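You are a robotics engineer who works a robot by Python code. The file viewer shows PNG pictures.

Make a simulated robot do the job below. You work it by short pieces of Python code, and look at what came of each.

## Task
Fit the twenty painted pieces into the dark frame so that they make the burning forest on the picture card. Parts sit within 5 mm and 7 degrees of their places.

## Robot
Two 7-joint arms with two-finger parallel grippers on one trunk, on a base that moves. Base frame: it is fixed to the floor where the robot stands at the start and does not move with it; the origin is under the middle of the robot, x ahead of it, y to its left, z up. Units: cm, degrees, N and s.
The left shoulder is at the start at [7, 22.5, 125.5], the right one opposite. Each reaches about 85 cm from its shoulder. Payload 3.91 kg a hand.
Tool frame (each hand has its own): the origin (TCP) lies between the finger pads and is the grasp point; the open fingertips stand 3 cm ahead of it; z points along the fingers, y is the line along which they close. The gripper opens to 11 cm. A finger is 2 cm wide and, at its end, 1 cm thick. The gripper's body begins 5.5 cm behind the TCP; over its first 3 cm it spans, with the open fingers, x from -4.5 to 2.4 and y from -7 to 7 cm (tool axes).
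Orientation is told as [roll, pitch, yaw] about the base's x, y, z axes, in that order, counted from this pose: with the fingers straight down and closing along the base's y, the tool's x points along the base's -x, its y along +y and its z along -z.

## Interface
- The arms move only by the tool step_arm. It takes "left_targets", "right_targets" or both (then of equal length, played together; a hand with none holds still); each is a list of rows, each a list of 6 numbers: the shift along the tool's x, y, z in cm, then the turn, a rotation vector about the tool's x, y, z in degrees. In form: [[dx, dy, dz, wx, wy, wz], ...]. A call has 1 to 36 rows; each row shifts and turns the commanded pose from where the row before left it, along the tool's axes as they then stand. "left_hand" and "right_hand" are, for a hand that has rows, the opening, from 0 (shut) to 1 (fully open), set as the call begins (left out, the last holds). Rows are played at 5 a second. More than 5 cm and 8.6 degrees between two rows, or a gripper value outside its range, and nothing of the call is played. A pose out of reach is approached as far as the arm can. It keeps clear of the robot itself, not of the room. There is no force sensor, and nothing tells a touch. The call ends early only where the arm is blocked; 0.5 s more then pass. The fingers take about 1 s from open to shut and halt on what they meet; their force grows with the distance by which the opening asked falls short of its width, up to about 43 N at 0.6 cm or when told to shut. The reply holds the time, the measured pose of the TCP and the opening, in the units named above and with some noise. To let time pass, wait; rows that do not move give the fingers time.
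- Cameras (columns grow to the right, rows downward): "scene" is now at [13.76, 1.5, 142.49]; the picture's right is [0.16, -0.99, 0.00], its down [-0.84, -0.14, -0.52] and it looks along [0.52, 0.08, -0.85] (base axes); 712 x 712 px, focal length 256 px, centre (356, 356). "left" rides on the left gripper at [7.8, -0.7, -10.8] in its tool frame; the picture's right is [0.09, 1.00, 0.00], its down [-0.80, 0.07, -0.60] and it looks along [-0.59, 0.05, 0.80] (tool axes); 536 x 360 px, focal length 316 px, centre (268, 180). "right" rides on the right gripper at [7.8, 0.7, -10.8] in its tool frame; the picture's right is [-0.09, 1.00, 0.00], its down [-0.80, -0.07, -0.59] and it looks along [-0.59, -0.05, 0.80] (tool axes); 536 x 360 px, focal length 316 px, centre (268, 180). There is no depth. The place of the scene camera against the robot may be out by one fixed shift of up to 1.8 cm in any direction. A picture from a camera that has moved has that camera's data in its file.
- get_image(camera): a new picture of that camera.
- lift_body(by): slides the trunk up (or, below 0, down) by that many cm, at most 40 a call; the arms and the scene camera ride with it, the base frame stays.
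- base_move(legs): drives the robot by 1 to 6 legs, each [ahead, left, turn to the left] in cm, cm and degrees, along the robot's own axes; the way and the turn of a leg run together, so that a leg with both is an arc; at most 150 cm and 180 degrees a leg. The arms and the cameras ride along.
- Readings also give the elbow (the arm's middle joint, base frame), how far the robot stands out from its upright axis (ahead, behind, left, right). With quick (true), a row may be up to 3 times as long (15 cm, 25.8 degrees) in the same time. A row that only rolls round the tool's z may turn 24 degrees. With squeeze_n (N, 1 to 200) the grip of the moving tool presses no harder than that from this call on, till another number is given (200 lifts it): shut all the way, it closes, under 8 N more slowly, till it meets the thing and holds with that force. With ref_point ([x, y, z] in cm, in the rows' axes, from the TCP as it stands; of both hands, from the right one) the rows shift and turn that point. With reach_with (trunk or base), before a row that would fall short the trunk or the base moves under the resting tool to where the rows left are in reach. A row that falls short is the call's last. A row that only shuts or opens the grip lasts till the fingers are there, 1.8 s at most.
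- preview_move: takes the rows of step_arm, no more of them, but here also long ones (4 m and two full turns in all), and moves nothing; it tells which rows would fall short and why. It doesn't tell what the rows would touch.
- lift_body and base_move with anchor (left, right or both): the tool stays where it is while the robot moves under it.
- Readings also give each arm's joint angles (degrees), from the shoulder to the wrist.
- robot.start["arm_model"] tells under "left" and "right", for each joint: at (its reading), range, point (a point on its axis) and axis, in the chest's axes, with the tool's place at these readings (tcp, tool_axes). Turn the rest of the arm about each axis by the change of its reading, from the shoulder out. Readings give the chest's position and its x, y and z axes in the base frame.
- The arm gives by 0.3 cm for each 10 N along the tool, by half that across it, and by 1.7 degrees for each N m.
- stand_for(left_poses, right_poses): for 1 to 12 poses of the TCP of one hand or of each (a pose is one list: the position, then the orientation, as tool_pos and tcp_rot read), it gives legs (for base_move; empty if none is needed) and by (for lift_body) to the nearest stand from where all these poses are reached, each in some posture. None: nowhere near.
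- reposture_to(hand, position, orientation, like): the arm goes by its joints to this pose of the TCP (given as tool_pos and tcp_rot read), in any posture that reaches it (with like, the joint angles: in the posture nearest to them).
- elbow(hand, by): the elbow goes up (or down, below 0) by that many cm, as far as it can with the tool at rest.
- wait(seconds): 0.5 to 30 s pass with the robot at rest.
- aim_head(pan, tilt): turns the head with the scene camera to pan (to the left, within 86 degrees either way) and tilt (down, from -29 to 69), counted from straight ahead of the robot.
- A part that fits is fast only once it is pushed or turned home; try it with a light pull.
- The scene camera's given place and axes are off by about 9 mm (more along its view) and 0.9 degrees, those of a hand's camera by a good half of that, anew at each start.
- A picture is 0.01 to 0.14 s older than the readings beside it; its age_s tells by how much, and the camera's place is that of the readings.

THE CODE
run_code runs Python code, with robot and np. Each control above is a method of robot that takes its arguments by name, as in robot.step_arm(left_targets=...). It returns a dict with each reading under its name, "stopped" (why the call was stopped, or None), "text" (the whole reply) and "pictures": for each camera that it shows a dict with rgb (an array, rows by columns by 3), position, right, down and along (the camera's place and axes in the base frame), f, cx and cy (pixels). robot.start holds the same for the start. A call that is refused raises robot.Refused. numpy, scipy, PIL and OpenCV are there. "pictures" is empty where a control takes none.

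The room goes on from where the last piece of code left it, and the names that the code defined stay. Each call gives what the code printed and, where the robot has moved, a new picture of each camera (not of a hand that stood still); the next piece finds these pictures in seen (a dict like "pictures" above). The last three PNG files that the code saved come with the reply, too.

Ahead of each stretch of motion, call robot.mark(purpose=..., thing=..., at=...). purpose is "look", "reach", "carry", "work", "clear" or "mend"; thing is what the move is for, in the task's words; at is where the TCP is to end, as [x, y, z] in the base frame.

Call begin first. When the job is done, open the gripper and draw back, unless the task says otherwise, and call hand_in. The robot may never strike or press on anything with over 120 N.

Request:
begin()

```text
The code runs in /workdir/runs/start0.
time_s: 0.0
left_tool_pos: [34.48, 28.07, 108.92]
left_tcp_rot: [0.0, 0.1, 0.0]
left_gripper_width: 10.99
left_joint angles: [-12.9, 123.9, 24.7, 135.4, -70.5, 28.5, 151.7]
left_elbow: [12.73, 47.06, 141.99]
right_tool_pos: [29.81, -7.31, 114.08]
right_tcp_rot: [0.0, 0.2, -0.1]
right_gripper_width: 11.01
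right_joint angles: [151.9, 29.1, -113.6, 135.9, -55.7, 43.0, -161.0]
right_elbow: [20.51, -35.75, 148.8]
trunk travel left (down, up): [-75.0, 19.0]
robot x, y, heading: [-0.03, 0.29, -0.1]
stands out: [39.5, 26.5, 55.0, 42.6]
chest position: [0.37, 0.06, 125.43]
chest axes: [[1.0, 0.0, -0.0027], [0.0, 1.0, -0.0009], [0.0027, 0.0009, 1.0]]
head pan, tilt: [9.3, 58.2]
at 0 s; pictures: scene, right, left
```

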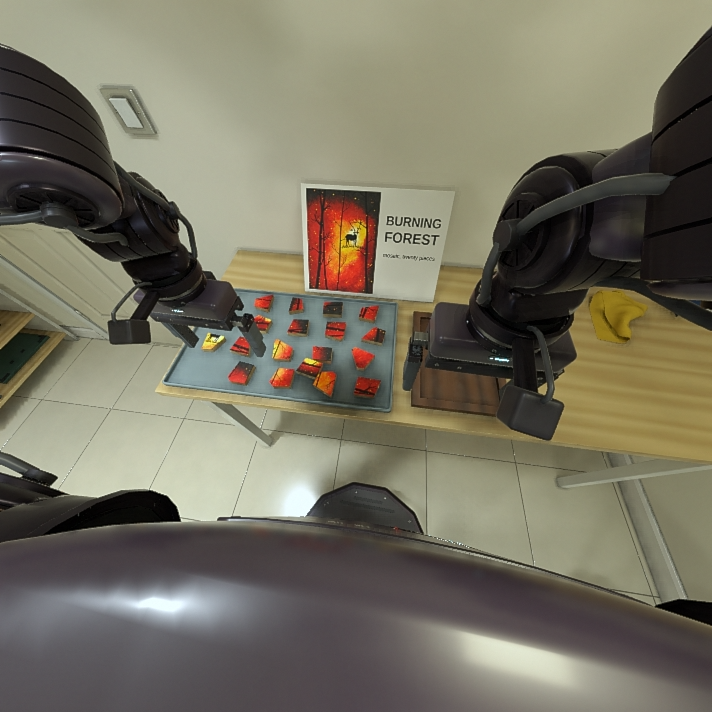

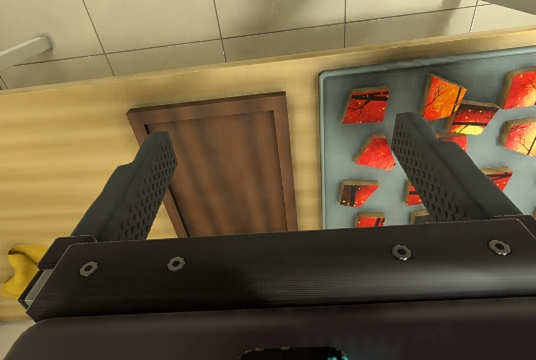

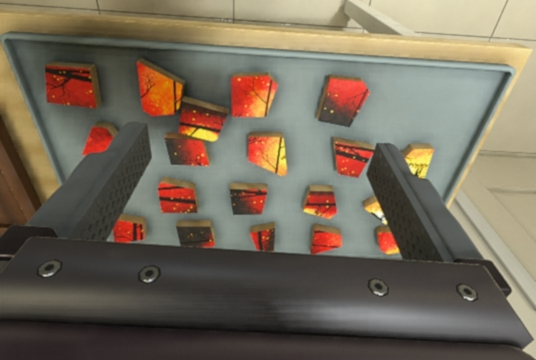

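```python
import numpy as np, cv2, json
from PIL import Image
s=robot.start
print(s.keys())
for k,v in s.items():
    if k not in('pictures','text'): print(k,v)
for c,p in s['pictures'].items():
    print(c,{k:(v if k!='rgb' else v.shape) for k,v in p.items()})
im=s['pictures']['scene']['rgb']
Image.fromarray(im[170:430,150:470]).resize((1280,1040),Image.LANCZOS).save('a.png')
Image.fromarray(s['pictures']['left']['rgb']).resize((1608,1080),Image.LANCZOS).save('b.png')
Image.fromarray(s['pictures']['right']['rgb']).resize((1608,1080),Image.LANCZOS).save('c.png')
print([m for m in dir(robot) if not m.startswith('_')])
```

```text
dict_keys(['stopped', 'text', 'time_s', 'left_tool_pos', 'left_tcp_rot', 'left_gripper_width', 'left_joint angles', 'left_elbow', 'right_tool_pos', 'right_tcp_rot', 'right_gripper_width', 'right_joint angles', 'right_elbow', 'trunk travel left (down, up)', 'robot x, y, heading', 'stands out', 'chest position', 'chest axes', 'head pan, tilt', 'pictures', 'arm_model'])
stopped None
time_s 0.0
left_tool_pos [34.48, 28.07, 108.92]
left_tcp_rot [0.0, 0.1, 0.0]
left_gripper_width 10.99
left_joint angles [-12.9, 123.9, 24.7, 135.4, -70.5, 28.5, 151.7]
left_elbow [12.73, 47.06, 141.99]
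right_tool_pos [29.81, -7.31, 114.08]
right_tcp_rot [0.0, 0.2, -0.1]
right_gripper_width 11.01
right_joint angles [151.9, 29.1, -113.6, 135.9, -55.7, 43.0, -161.0]
right_elbow [20.51, -35.75, 148.8]
trunk travel left (down, up) [-75.0, 19.0]
robot x, y, heading [-0.03, 0.29, -0.1]
stands out [39.5, 26.5, 55.0, 42.6]
chest position [0.37, 0.06, 125.43]
chest axes [[1.0, 0.0, -0.0027], [0.0, 1.0, -0.0009], [0.0027, 0.0009, 1.0]]
head pan, tilt [9.3, 58.2]
arm_model {'left': {'at': [-12.93, 123.94, 24.71, 135.42, -70.47, 28.46, 151.75], 'range': [[-66.0, 170.0], [-23.0, 147.0], [-147.0, 147.0], [2.0, 144.0], [-84.0, 84.0], [-115.0, 115.0], [-172.0, 172.0]], 'point': [[6.66, 15.39, 0.05], [6.66, 22.39, 0.06], [7.77, 29.85, 4.96], [12.29, 46.8, 16.69], [30.58, 26.13, 9.33], [33.76, 27.82, 2.75], [33.79, 27.83, -2.75]], 'axis': [[0.0, -1.0, -0.0009], [0.9752, 0.0002, -0.2211], [-0.1235, -0.8292, -0.5452], [0.2411, 0.5079, -0.827], [-0.7723, -0.4157, -0.4804], [-0.4733, 0.8809, -0.0013], [-0.0045, -0.0009, 1.0]], 'slides': [False, False, False, False, False, False, False], 'tcp': [33.85, 27.84, -16.25], 'tool_axes': [[-1.0, 0.0, -0.0045], [0.0, 1.0, 0.0009], [0.0045, 0.0009, -1.0]]}, 'right': {'at': [151.85, 29.12, -113.62, 135.89, -55.71, 42.95, -161.0], 'range': [[-66.0, 170.0], [-23.0, 147.0], [-147.0, 147.0], [2.0, 144.0], [-84.0, 84.0], [-115.0, 115.0], [-172.0, 172.0]], 'point': [[6.66, -15.61, 0.02], [6.66, -22.61, 0.02], [10.35, -27.0, 6.96], [20.09, -35.63, 23.56], [24.25, -9.31, 13.25], [29.11, -7.65, 7.78], [29.13, -7.63, 2.28]], 'axis': [[0.0, -1.0, -0.0009], [0.883, 0.0004, -0.4694], [0.41, -0.4873, 0.771], [-0.7175, 0.3495, 0.6025], [0.6897, 0.2354, 0.6848], [-0.3236, 0.9462, 0.0007], [0.0042, 0.0022, -1.0]], 'slides': [False, False, False, False, False, False, False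], 'tcp': [29.19, -7.6, -11.22], 'tool_axes': [[-1.0, 0.002, -0.0042], [0.002, 1.0, 0.0022], [0.0042, 0.0022, -1.0]]}}
scene {'position': array([ 13.76,   1.5 , 142.49]), 'right': array([ 1.611e-01, -9.869e-01,  4.000e-04]), 'down': array([-0.8406, -0.1374, -0.524 ]), 'along': array([ 0.5172,  0.084 , -0.8517]), 'f': 256.4, 'cx': 356.0, 'cy': 356.0, 'age_s': 0.017, 'rgb': (712, 712, 3)}
right {'position': array([ 22.1 ,  -6.65, 124.92]), 'right': array([0.0904, 0.9959, 0.0019]), 'down': array([ 0.8008, -0.0739,  0.5944]), 'along': array([ 0.5921, -0.0522, -0.8042]), 'f': 316.4, 'cx': 268.0, 'cy': 180.0, 'age_s': 0.028, 'rgb': (360, 536, 3)}
left {'position': array([ 26.8 ,  27.45, 119.89]), 'right': array([-0.0875,  0.9961, -0.0018]), 'down': array([0.8019, 0.0715, 0.5932]), 'along': array([ 0.591 ,  0.0505, -0.8051]), 'f': 316.4, 'cx': 268.0, 'cy': 180.0, 'age_s': 0.033, 'rgb': (360, 536, 3)}
['Refused', 'start']
at 0 s; pictures: a.png, b.png, c.png
```

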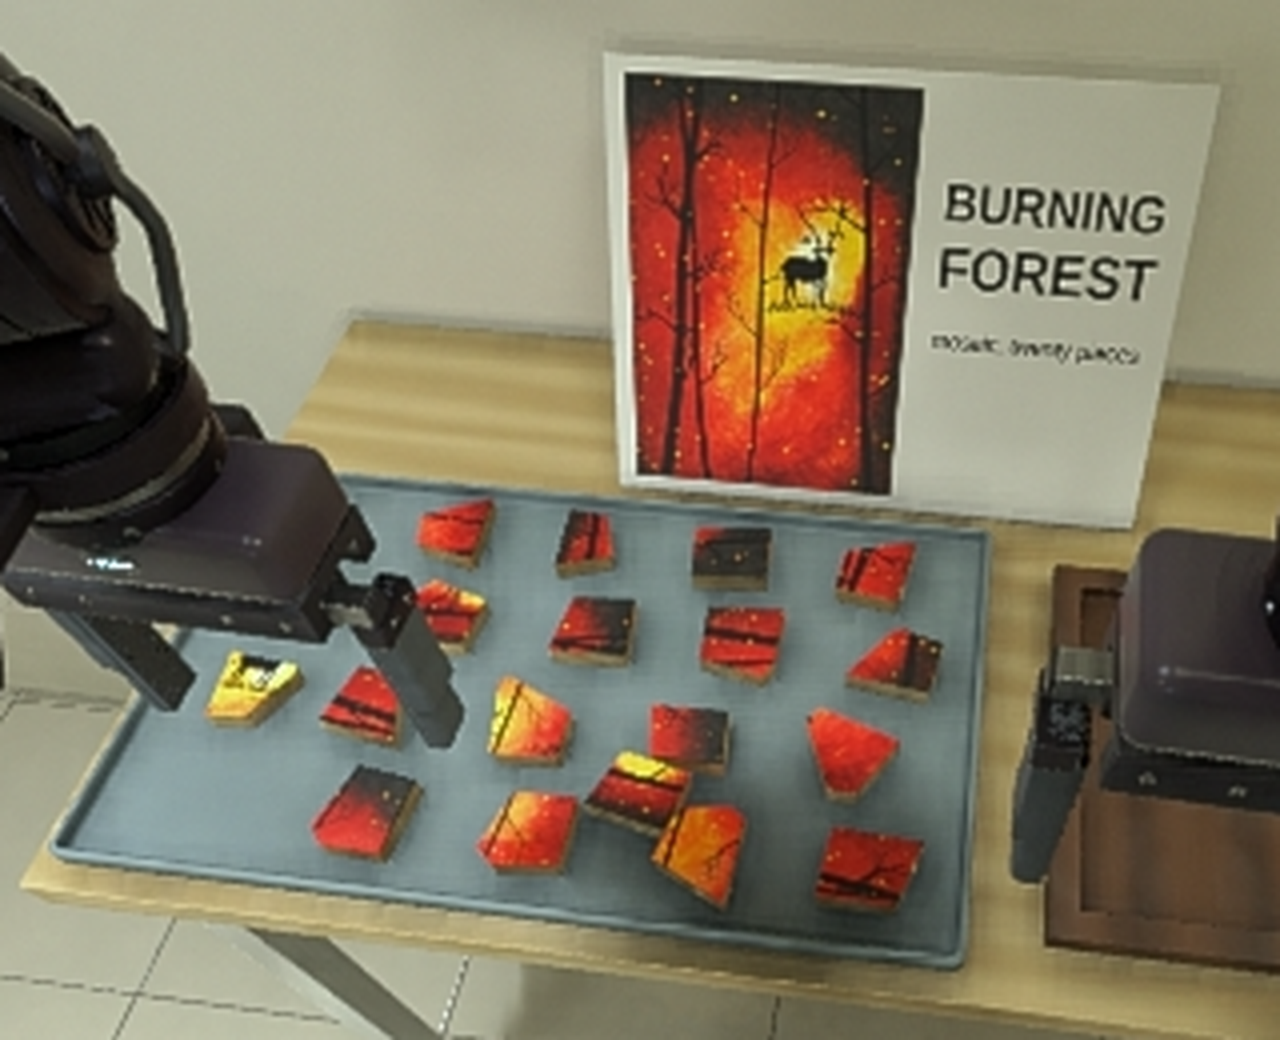

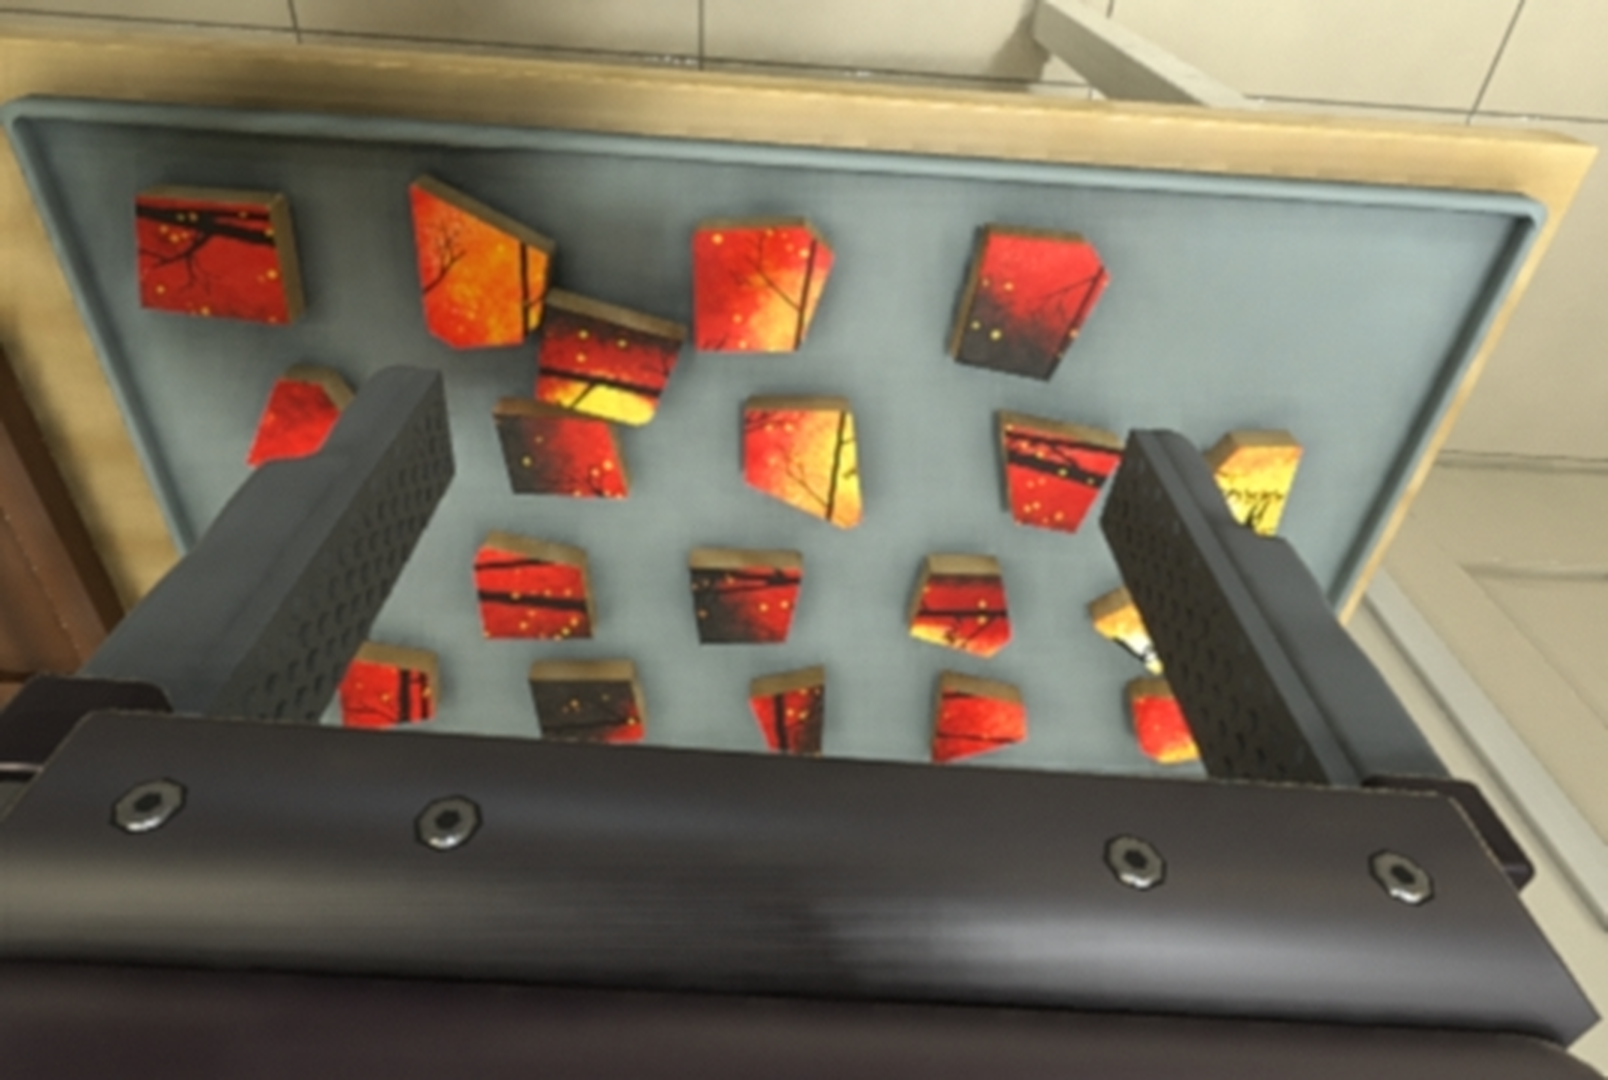

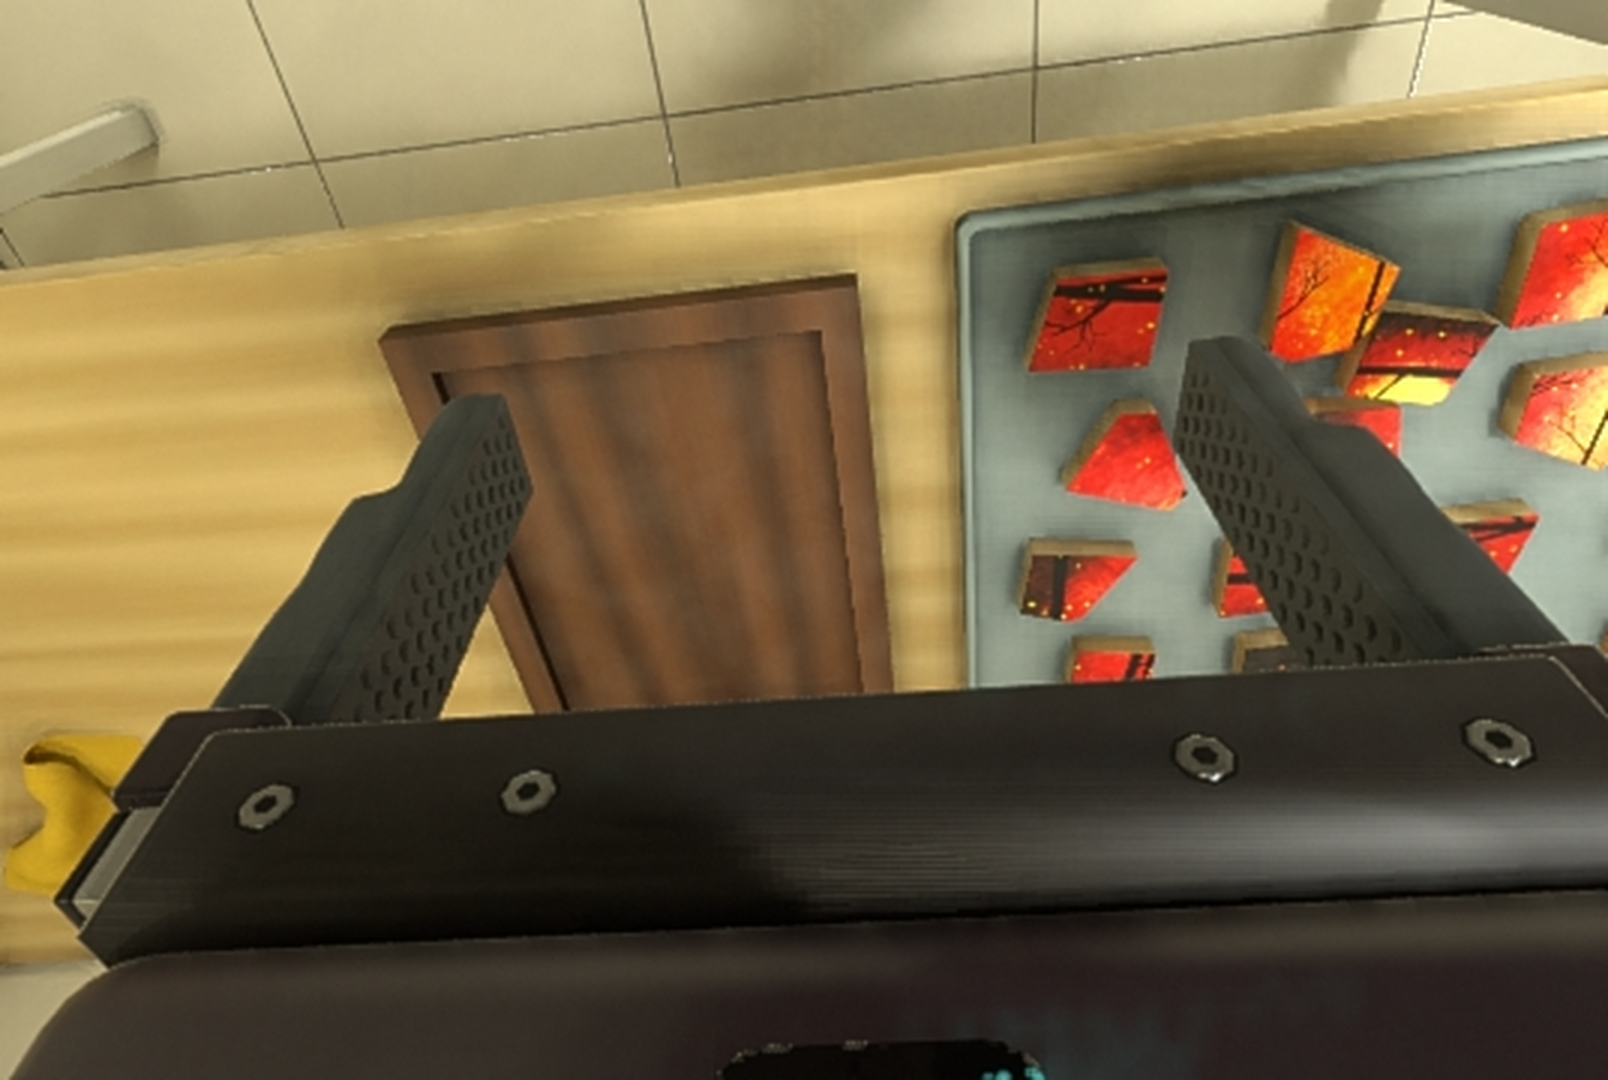

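```python
from scipy.spatial.transform import Rotation as Rot
from scipy.optimize import least_squares
np.set_printoptions(precision=2,suppress=True,linewidth=160)
def ray(p,u,v):
    d=np.array(p['along'])+np.array(p['right'])*(u-p['cx'])/p['f']+np.array(p['down'])*(v-p['cy'])/p['f']
    return np.array(p['position'],float),d/np.linalg.norm(d)
def onz(p,u,v,z):
    o,d=ray(p,u,v); return o+d*(z-o[2])/d[2]
def proj(p,X):
    X=np.asarray(X,float)-p['position']
    z=X@p['along']
    return np.stack([p['cx']+p['f']*(X@p['right'])/z,p['cy']+p['f']*(X@p['down'])/z],-1)
def tri(obs):
    A=np.zeros((3,3));b=np.zeros(3)
    for p,u,v in obs:
        o,d=ray(p,u,v);M=np.eye(3)-np.outer(d,d);A+=M;b+=M@o
    X=np.linalg.solve(A,b)
    return X,[np.round(proj(p,X)-[u,v],1).tolist() for p,u,v in obs]
P0=s['pictures'];S,L,R=P0['scene'],P0['left'],P0['right']
def sc(x,y): return (S,150+x/4,170+y/4)
def l(x,y): return (L,x/3,y/3)
def r(x,y): return (R,x/3,y/3)
print('piece corner',tri([l(137,197),r(1053,280),sc(895,903)]))
print('piece corner',tri([l(141,306),r(1030,371),sc(923,842)]))
print('piece corner',tri([l(288,323),r(1148,365),sc(830,828)]))
print('piece corner',tri([l(411,186),r(1298,222),sc(727,903)]))
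print('piece corner',tri([l(696,350),r(1510,329),sc(577,797)]))
print('LR',tri([l(141,306),r(1030,371)]),tri([l(288,323),r(1148,365)]),tri([l(696,350),r(1510,329)]))
print('frame',tri([r(858,288),sc(1045,935)]))
print('tray',tri([l(5,105),r(960,215),sc(962,962)]))
# averaged stills
def avg(cam,n=8):
    ps=[robot.get_image(camera=cam)['pictures'][cam] for _ in range(n)]
    p=dict(ps[-1]);p['rgb']=np.mean([q['rgb'].astype(np.float32) for q in ps],0)
    return p,ps
Sa,ps=avg('scene',6)
print([q['position'] for q in ps],np.std([q['rgb'].astype(float) for q in ps],0).mean())
Image.fromarray(Sa['rgb'][175:305,295:395].astype(np.uint8)).resize((900,1170),Image.BICUBIC).save('a.png')
```

```text
piece corner (array([39.61,  2.4 , 82.62]), [[-4.2, -4.4], [-7.2, 1.7], [-4.8, -1.9]])
piece corner (array([43.93,  1.35, 83.04]), [[-4.6, -4.1], [-7.8, 1.5], [-5.5, -2.0]])
piece corner (array([44.1 ,  7.21, 83.02]), [[-3.8, -4.6], [-6.6, 1.1], [-4.4, -2.3]])
piece corner (array([37.98, 12.93, 82.75]), [[-5.0, -6.7], [-8.6, 2.8], [-5.2, -2.4]])
piece corner (array([43.61, 23.93, 83.3 ]), [[-3.6, -5.1], [-6.1, 1.0], [-3.9, -2.5]])
LR (array([43.76,  2.34, 83.74]), [[0.1, -2.6], [0.0, 2.1]]) (array([44.02,  7.96, 83.63]), [[0.1, -2.6], [-0.0, 2.2]]) (array([43.65, 24.46, 83.79]), [[0.3, -2.7], [-0.2, 2.4]])
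frame (array([33.18, -5.96, 96.53]), [[-0.4, -2.8], [0.1, -1.4]])
tray (array([36.71, -1.96, 81.81]), [[-5.4, -6.3], [-8.6, 3.5], [-5.8, -1.9]])
[array([ 13.76,   1.5 , 142.49]), array([ 13.76,   1.5 , 142.49]), array([ 13.76,   1.5 , 142.49]), array([ 13.76,   1.5 , 142.49]), array([ 13.76,   1.5 , 142.49]), array([ 13.76,   1.5 , 142.49])] 0.662240138026535
at 0 s; pictures: a.png
```

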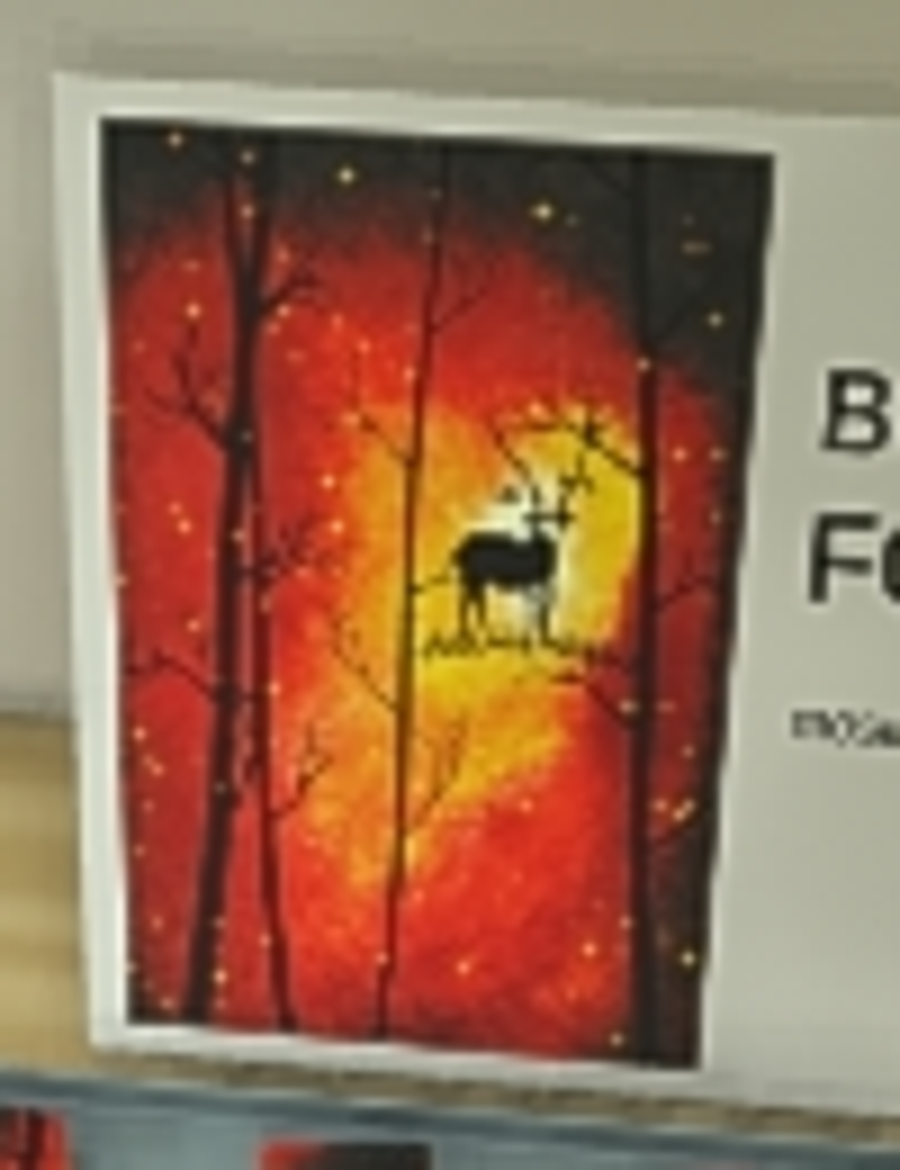

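```python
def topview(p,z,x0,x1,y0,y1,ppc=20,interp=cv2.INTER_CUBIC):
    # image: up = +x, left = +y
    xs=x1-(np.arange(int((x1-x0)*ppc))+.5)/ppc; ys=y1-(np.arange(int((y1-y0)*ppc))+.5)/ppc
    X,Y=np.meshgrid(xs,ys,indexing='ij')
    uv=proj(p,np.stack([X,Y,np.full_like(X,z)],-1)).astype(np.float32)
    return np.clip(cv2.remap(p['rgb'].astype(np.float32),uv[...,0]-.5,uv[...,1]-.5,interp),0,255).astype(np.uint8)
def grid(im,x0,x1,y0,y1,ppc,step=5):
    im=im.copy()
    for x in np.arange(np.ceil(x0/step)*step,x1,step):
        v=int((x1-x)*ppc);cv2.line(im,(0,v),(12,v),(255,255,255),1);cv2.putText(im,'%g'%x,(14,v+4),0,.45,(255,255,255),1)
    for y in np.arange(np.ceil(y0/step)*step,y1,step):
        u=int((y1-y)*ppc);cv2.line(im,(u,0),(u,12),(255,255,255),1);cv2.putText(im,'%g'%y,(u-8,26),0,.45,(255,255,255),1)
    return im
La,_=avg('left',4);Ra,_=avg('right',4)
for n,p in zip('abc',(Sa,La,Ra)):
    Image.fromarray(grid(topview(p,83.5,28,78,-30,58,16),28,78,-30,58,16)).save(n+'.png')
```

```text
at 0 s; pictures: a.png, b.png, c.png
```

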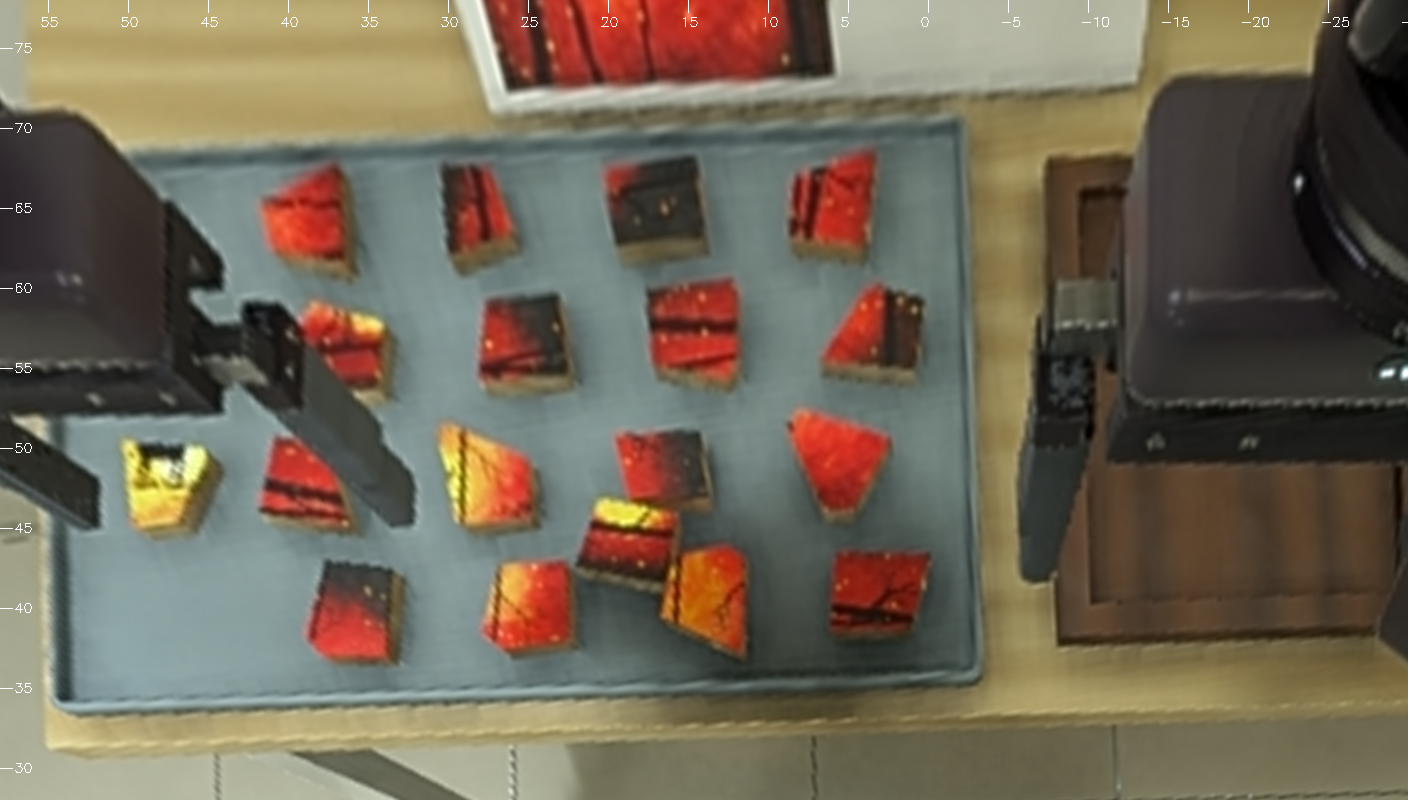

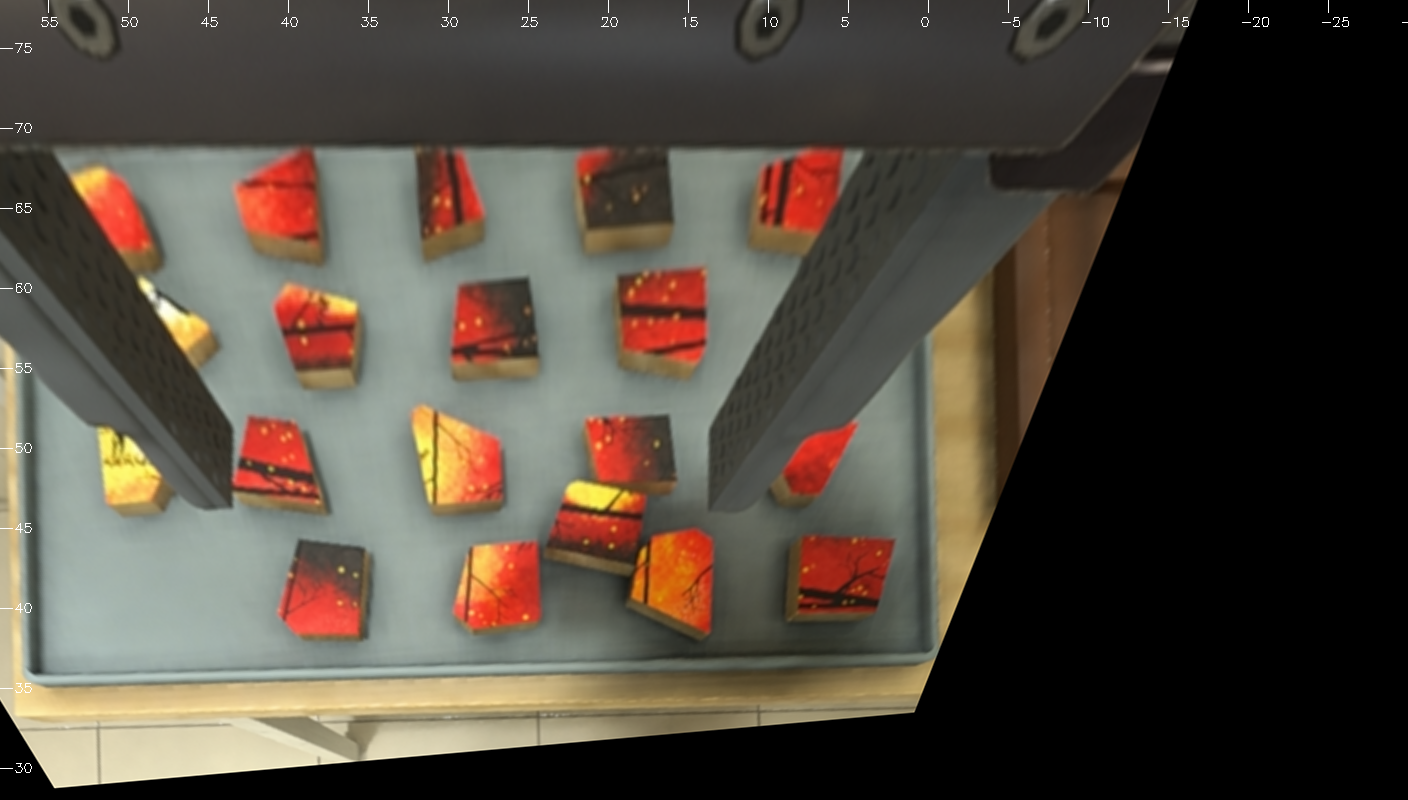

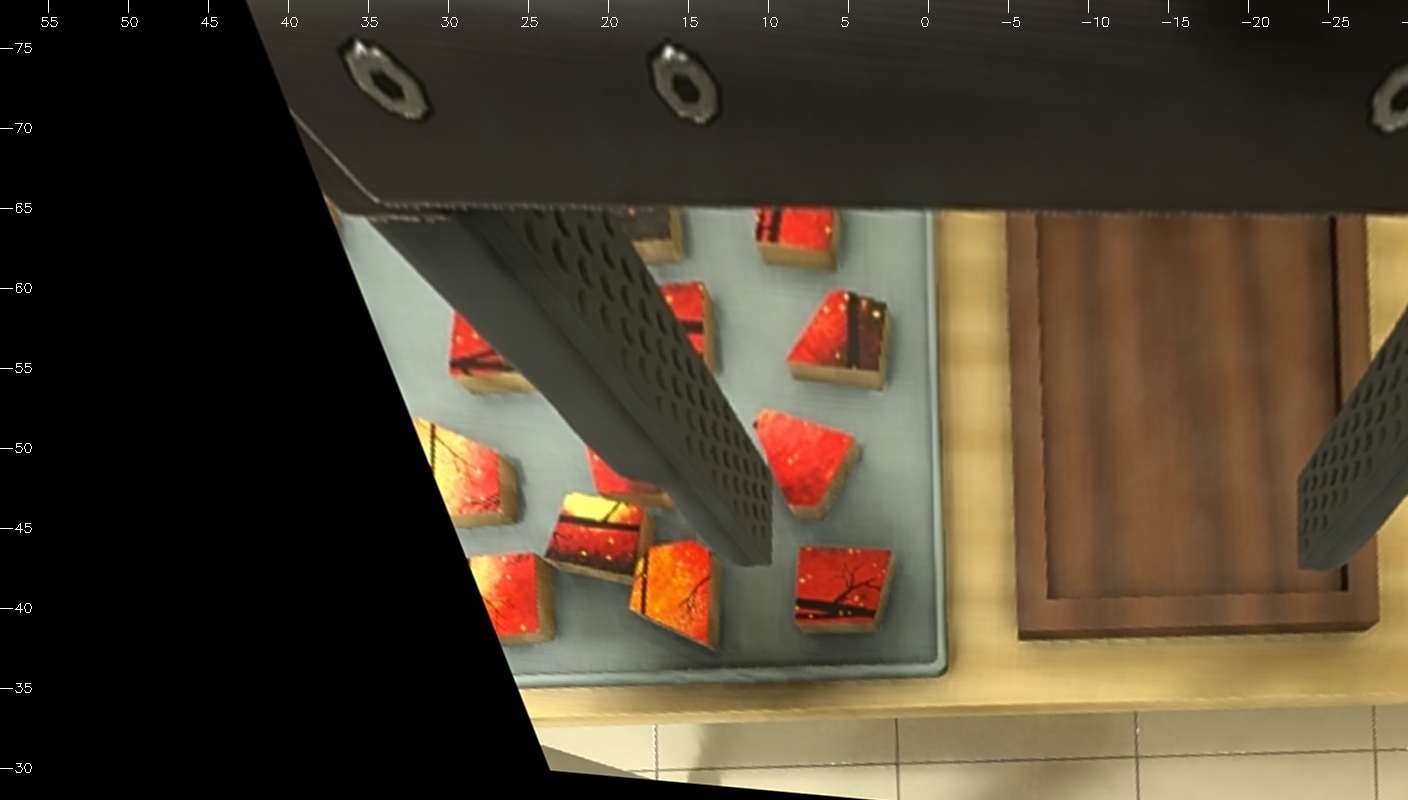

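```python
cq=np.array([[100,117],[776,155],[700,1068],[128,1022]])/9+[295,175]
def cardrect(p,cq,W=748,H=1048):
    Hm=cv2.getPerspectiveTransform(np.float32([[0,0],[W,0],[W,H],[0,H]])-.5,np.float32(cq-.5))
    return np.clip(cv2.warpPerspective(p['rgb'].astype(np.float32),Hm,(W,H),flags=cv2.INTER_CUBIC|cv2.WARP_INVERSE_MAP),0,255).astype(np.uint8)
card=cardrect(Sa,cq)
Image.fromarray(card).save('a.png')
Image.fromarray(grid(topview(La,83.5,36,70,0,56,28),36,70,0,56,28)).save('b.png')
# card pose: bottom on table
bl=onz(S,*sc(620,487)[1:],81.0);br=onz(S,*sc(1132,527)[1:],81.0)
print(bl,br)
def top_of(b,uv,e):
    o,d=ray(S,*uv); t=((b-o)@e)/(d@e); return o+d*t
e=(br-bl)/np.linalg.norm(br-bl)
print(top_of(bl,sc(603,52)[1:],e),top_of(br,sc(1219,85)[1:],e))
print('table back',onz(S,*sc(352,322)[1:],81),onz(S,*sc(1270,392)[1:],81))
print('base front',onz(S,355,483,25),onz(S,355,483,35))
```

```text
[73.14 28.36 81.  ] [ 75.48 -13.72  81.  ]
[ 88.46  29.21 107.03] [ 91.07 -12.85 106.93]
table back [90.   58.97 81.  ] [ 93.93 -25.78  81.  ]
base front [24.35  3.59 25.  ] [23.45  3.41 35.  ]
at 0 s; pictures: a.png, b.png
```

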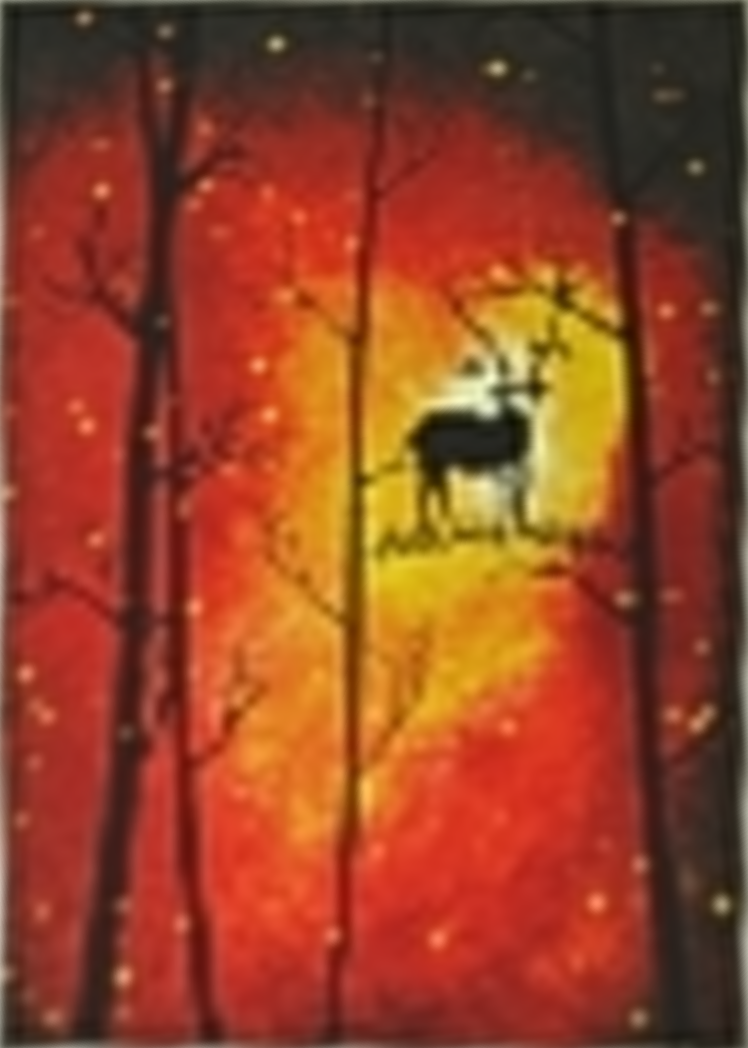

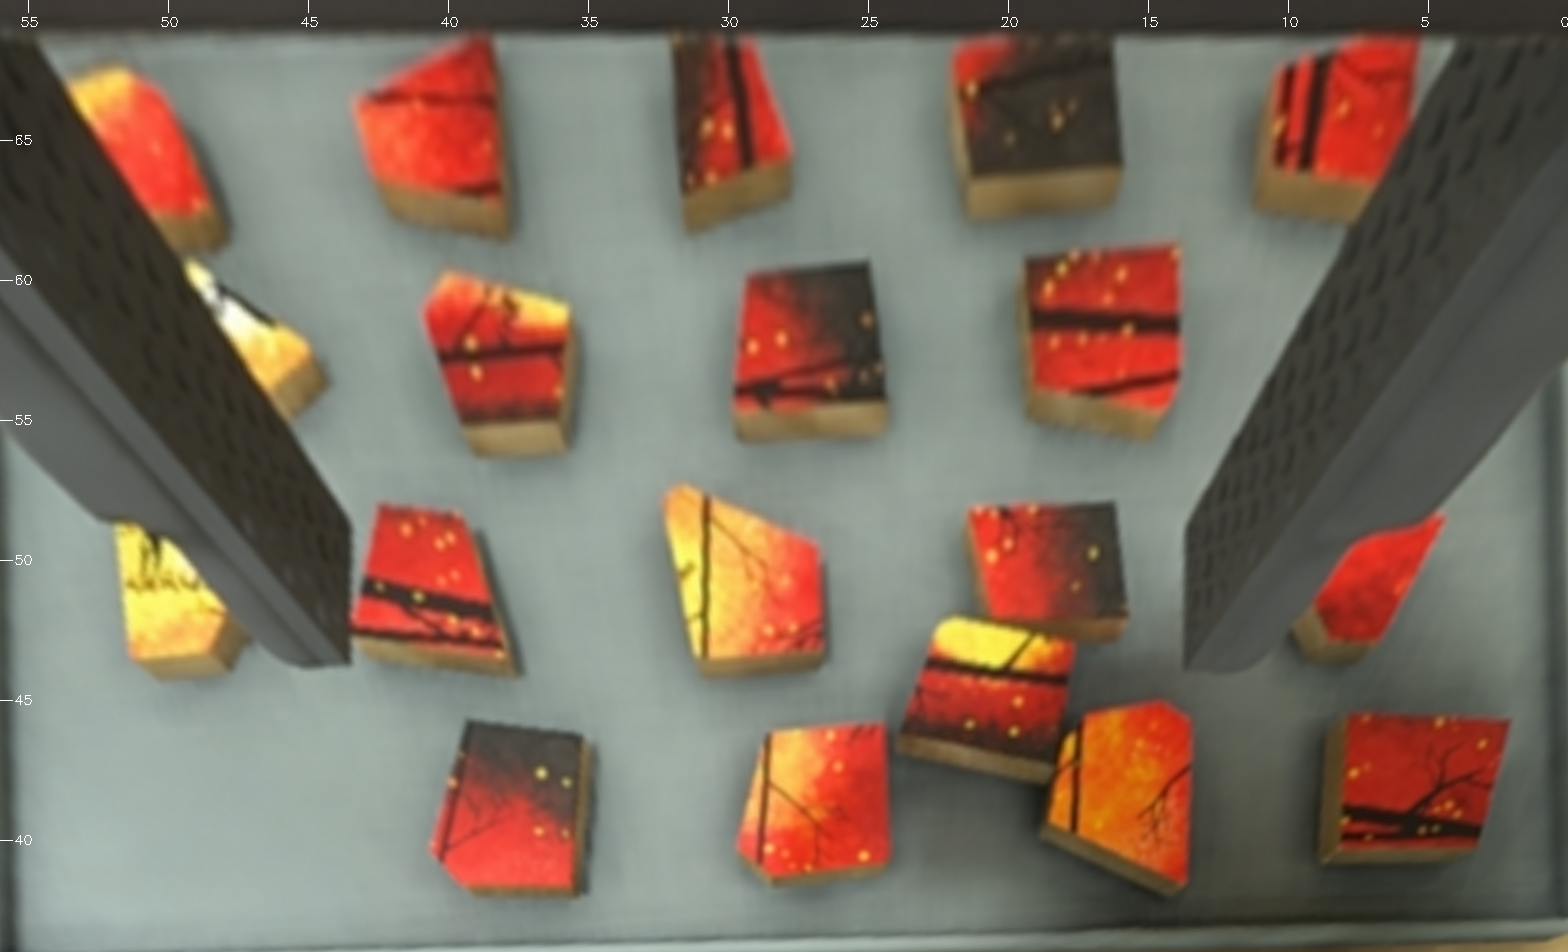

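```python
pts=[(65,51),(49,50),(41,38),(42,5),(64,-23),(43,-23),(64,-9),(43,-9)]
for yaw in (0,90,-90):
    r_=robot.stand_for(left_poses=[[x,y,86,0,0,yaw] for x,y in pts])
    print('L',yaw,r_['text'])
    r_=robot.stand_for(right_poses=[[x,y,86,0,0,yaw] for x,y in pts])
    print('R',yaw,r_['text'])
print('odd piece')
for a in ([l(650,425),r(1441,402),sc(625,752)],[l(537,395),r(1343,393),sc(690,772)],[l(684,340),r(1495,328),sc(588,800)],[l(549,305),r(1378,315),sc(660,825)],[l(411,186),r(1298,222),sc(727,903)],[l(549,253),r(1400,268),sc(655,850)],[l(452,348),r(1292,361),sc(735,806)]):
    print(tri(a[:2]))
```

```text
L 0 legs: [[15.0, 0.0, 0.0], [0.0, 0.0, -30.0]]
by: 0.0
R 0 legs: [[15.0, 30.0, 0.0], [0.0, 0.0, 30.0]]
by: 0.0
L 90 legs: [[15.0, 0.0, 0.0], [0.0, 0.0, -30.0]]
by: 0.0
R 90 legs: [[15.0, 30.0, 0.0], [0.0, 0.0, 30.0]]
by: 0.0
L -90 legs: [[15.0, 0.0, 0.0], [0.0, 0.0, -30.0]]
by: 0.0
R -90 legs: [[15.0, 30.0, 0.0], [0.0, 0.0, 30.0]]
by: 0.0
odd piece
(array([47.38, 22.54, 83.68]), [[0.2, -2.7], [-0.0, 2.4]])
(array([46.5 , 17.72, 83.49]), [[0.2, -2.5], [-0.0, 2.1]])
(array([43.54, 23.93, 83.49]), [[0.2, -1.6], [-0.2, 1.4]])
(array([42.54, 18.45, 83.26]), [[0.2, -2.1], [-0.2, 1.8]])
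(array([37.96, 13.72, 83.43]), [[0.1, -4.6], [-0.5, 3.8]])
(array([40.24, 18.67, 83.53]), [[0.2, -2.6], [-0.3, 2.2]])
(array([44.29, 14.59, 84.03]), [[0.2, -3.0], [-0.1, 2.6]])
at 0 s; pictures: scene
```

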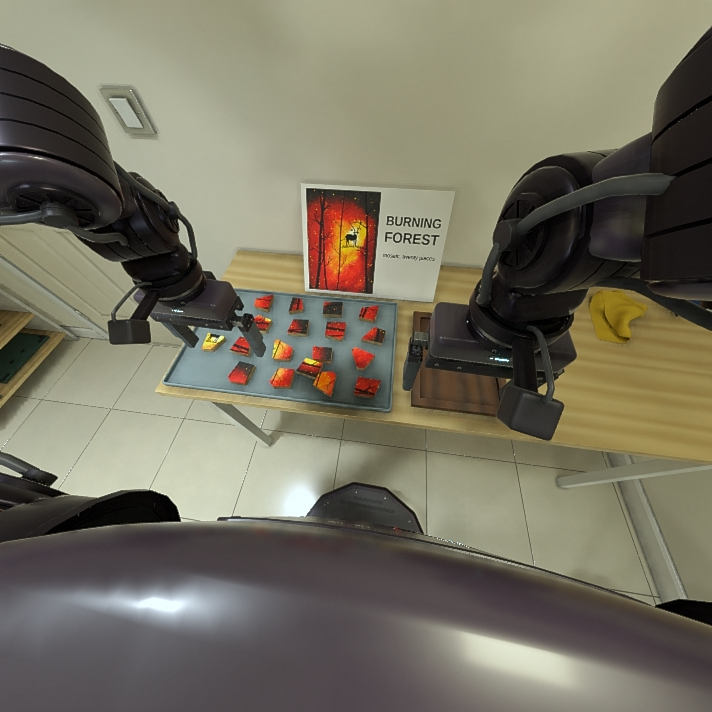

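```python
AM=s['arm_model']
def FK(h,q,full=False):
    m=AM[h];Rm=np.eye(3);t=np.zeros(3);pts=[];axs=[]
    for i in range(7):
        a=np.array(m['axis'][i]);a=a/np.linalg.norm(a);p=np.array(m['point'][i])
        pts.append(Rm@p+t);axs.append(Rm@a)
        Ri=Rot.from_rotvec(a*np.radians(q[i]-m['at'][i])).as_matrix()
        t=Rm@(p-Ri@p)+t;Rm=Rm@Ri
    X=Rm@np.array(m['tcp'])+t;Rt=Rm@np.array(m['tool_axes']).T
    return (X,Rt,np.array(pts),np.array(axs)) if full else (X,Rt)
R0=np.diag([-1.,1,-1])
def Rtool(rpy): return Rot.from_euler('xyz',rpy,degrees=True).as_matrix()@R0
def IK(h,X,Rt,q0,w=0.02):
    rg=np.array(AM[h]['range']);mid=rg.mean(1);hw=(rg[:,1]-rg[:,0])/2
    def f(q):
        x,r_=FK(h,q)
        return np.r_[x-X,Rot.from_matrix(r_@Rt.T).as_rotvec()*30,w*((q-mid)/hw)**3]
    o=least_squares(f,np.clip(q0,rg[:,0]+1,rg[:,1]-1),bounds=(rg[:,0],rg[:,1]))
    return o.x,np.linalg.norm(o.fun[:6])
def tochest(st,X,Rt):
    Rc=Rot.from_euler('z',st[2],degrees=True).as_matrix()
    return Rc.T@(np.array(X)-[st[0]+.37,st[1],st[3]]),Rc.T@Rt
for st in ([15,0,-30,125.4],[15,0,-20,120],[15,-8,0,115],[15,-3,-15,118]):
    print(st)
    for x,y in pts+[(55,15)]:
        q,e=IK('left',*tochest(st,[x,y,86],Rtool([0,0,-120])),np.array([-12.9,100,24.7,100,-50,28,30]),w=.3)
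        print((x,y),np.round(q),round(e,2),FK('left',q,True)[2][3])
```

```text
[15, 0, -30, 125.4]
(65, 51) [  9. 109. -73.  82. -29.  26.  -7.] 0.0 [ 5.97 51.39  7.99]
(49, 50) [ -9. 121. -91. 106.  10.  14.   2.] 0.0 [ 8.62 49.18 13.57]
(41, 38) [-13. 124. -91. 131.  14.  -7.  -2.] 0.0 [ 9.97 48.43 14.72]
(42, 5) [  78.   52. -119.  141.  -70.  -33.   84.] 0.01 [25.84 45.02 -4.83]
(64, -23) [-66. 147.  44. 107. -40.   8.  71.] 14.23 [30.9  37.56  9.37]
(43, -23) [-66. 147.  50. 129. -41.  -0.  88.] 17.01 [30.91 37.44  9.53]
(64, -9) [-66. 147.  36. 108. -41.   7.  69.] 4.83 [30.86 37.75  9.14]
(43, -9) [-66. 147.  41. 135. -43.  -8.  89.] 8.44 [30.89 37.62  9.29]
(55, 15) [ 33.  88. -64. 130. -66. -21.  37.] 0.0 [ 8.92 52.32 -1.81]
[15, 0, -20, 120]
(65, 51) [ -6. 110. -39.  84. -47.  24. -13.] 0.0 [ 9.12 51.02  8.9 ]
(49, 50) [ 30. 126. -84. 112. -36.  14. -16.] 0.0 [-1.3  47.71 14.19]
(41, 38) [ 29. 135. -90. 139. -30.  -3.  -8.] 0.01 [-2.95 45.04 17.35]
(42, 5) [-66. 147.  44. 144. -53. -11.  89.] 1.39 [30.9  37.56  9.37]
(64, -23) [-66. 147.  55. 110. -45.   9.  67.] 17.87 [30.9  37.35  9.68]
(43, -23) [-66. 147.  60. 131. -46.   3.  85.] 19.18 [30.89 37.27  9.84]
(64, -9) [-66. 147.  49. 109. -50.  10.  63.] 7.66 [30.91 37.45  9.52]
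(43, -9) [-66. 147.  55. 136. -51.  -1.  87.] 9.38 [30.9  37.35  9.69]
(55, 15) [-47. 125.  19. 132. -50.  -3.  51.] 0.0 [21.03 46.49 10.88]
[15, -8, 0, 115]
(65, 51) [-58. 133.   5.  62. -40.  45. -11.] 0.01 [25.03 44.28  9.42]
(49, 50) [ -7. 117. -29.  96. -52.  23. -22.] 0.0 [ 9.84 49.62 12.41]
(41, 38) [ 24. 121. -52. 128. -55.   9. -10.] 0.0 [ 1.9  48.91 13.41]
(42, 5) [-60. 147.  54. 144. -59.   1.  73.] 0.01 [29.78 37.37 12.11]
(64, -23) [-66. 147.  64. 116. -47.   9.  55.] 21.98 [30.87 37.21  9.98]
(43, -23) [-66. 147.  70. 137. -50.   7.  74.] 19.8 [30.84 37.15 10.15]
(64, -9) [-66. 147.  61. 112. -55.  11.  49.] 11.87 [30.89 37.26  9.87]
(43, -9) [-66. 147.  66. 138. -58.   5.  73.] 9.13 [30.86 37.19 10.04]
(55, 15) [-51. 136.  35. 122. -55.  11.  38.] 0.01 [25.04 42.29 13.11]
[15, -3, -15, 118]
(65, 51) [-24. 112. -20.  78. -49.  29. -16.] 0.0 [12.63 50.46  9.05]
(49, 50) [ 29. 123. -75. 107. -44.  17. -19.] 0.0 [-0.23 48.51 13.26]
(41, 38) [ 43. 134. -86. 136. -46.   0. -11.] 0.01 [-6.36 45.41 14.37]
(42, 5) [-66. 147.  49. 144. -57.  -8.  86.] 1.17 [30.91 37.47  9.49]
(64, -23) [-66. 147.  58. 111. -47.   9.  64.] 17.9 [30.9  37.3   9.78]
(43, -23) [-66. 147.  63. 133. -48.   4.  83.] 18.43 [30.87 37.23  9.95]
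(64, -9) [-66. 147.  53. 109. -53.  10.  59.] 7.65 [30.91 37.38  9.63]
(43, -9) [-66. 147.  59. 138. -54.   1.  85.] 8.38 [30.89 37.29  9.81]
(55, 15) [-44. 126.  21. 131. -52.   2.  47.] 0.0 [20.62 46.26 11.87]
at 0 s; pictures: none, as the robot has not moved
```

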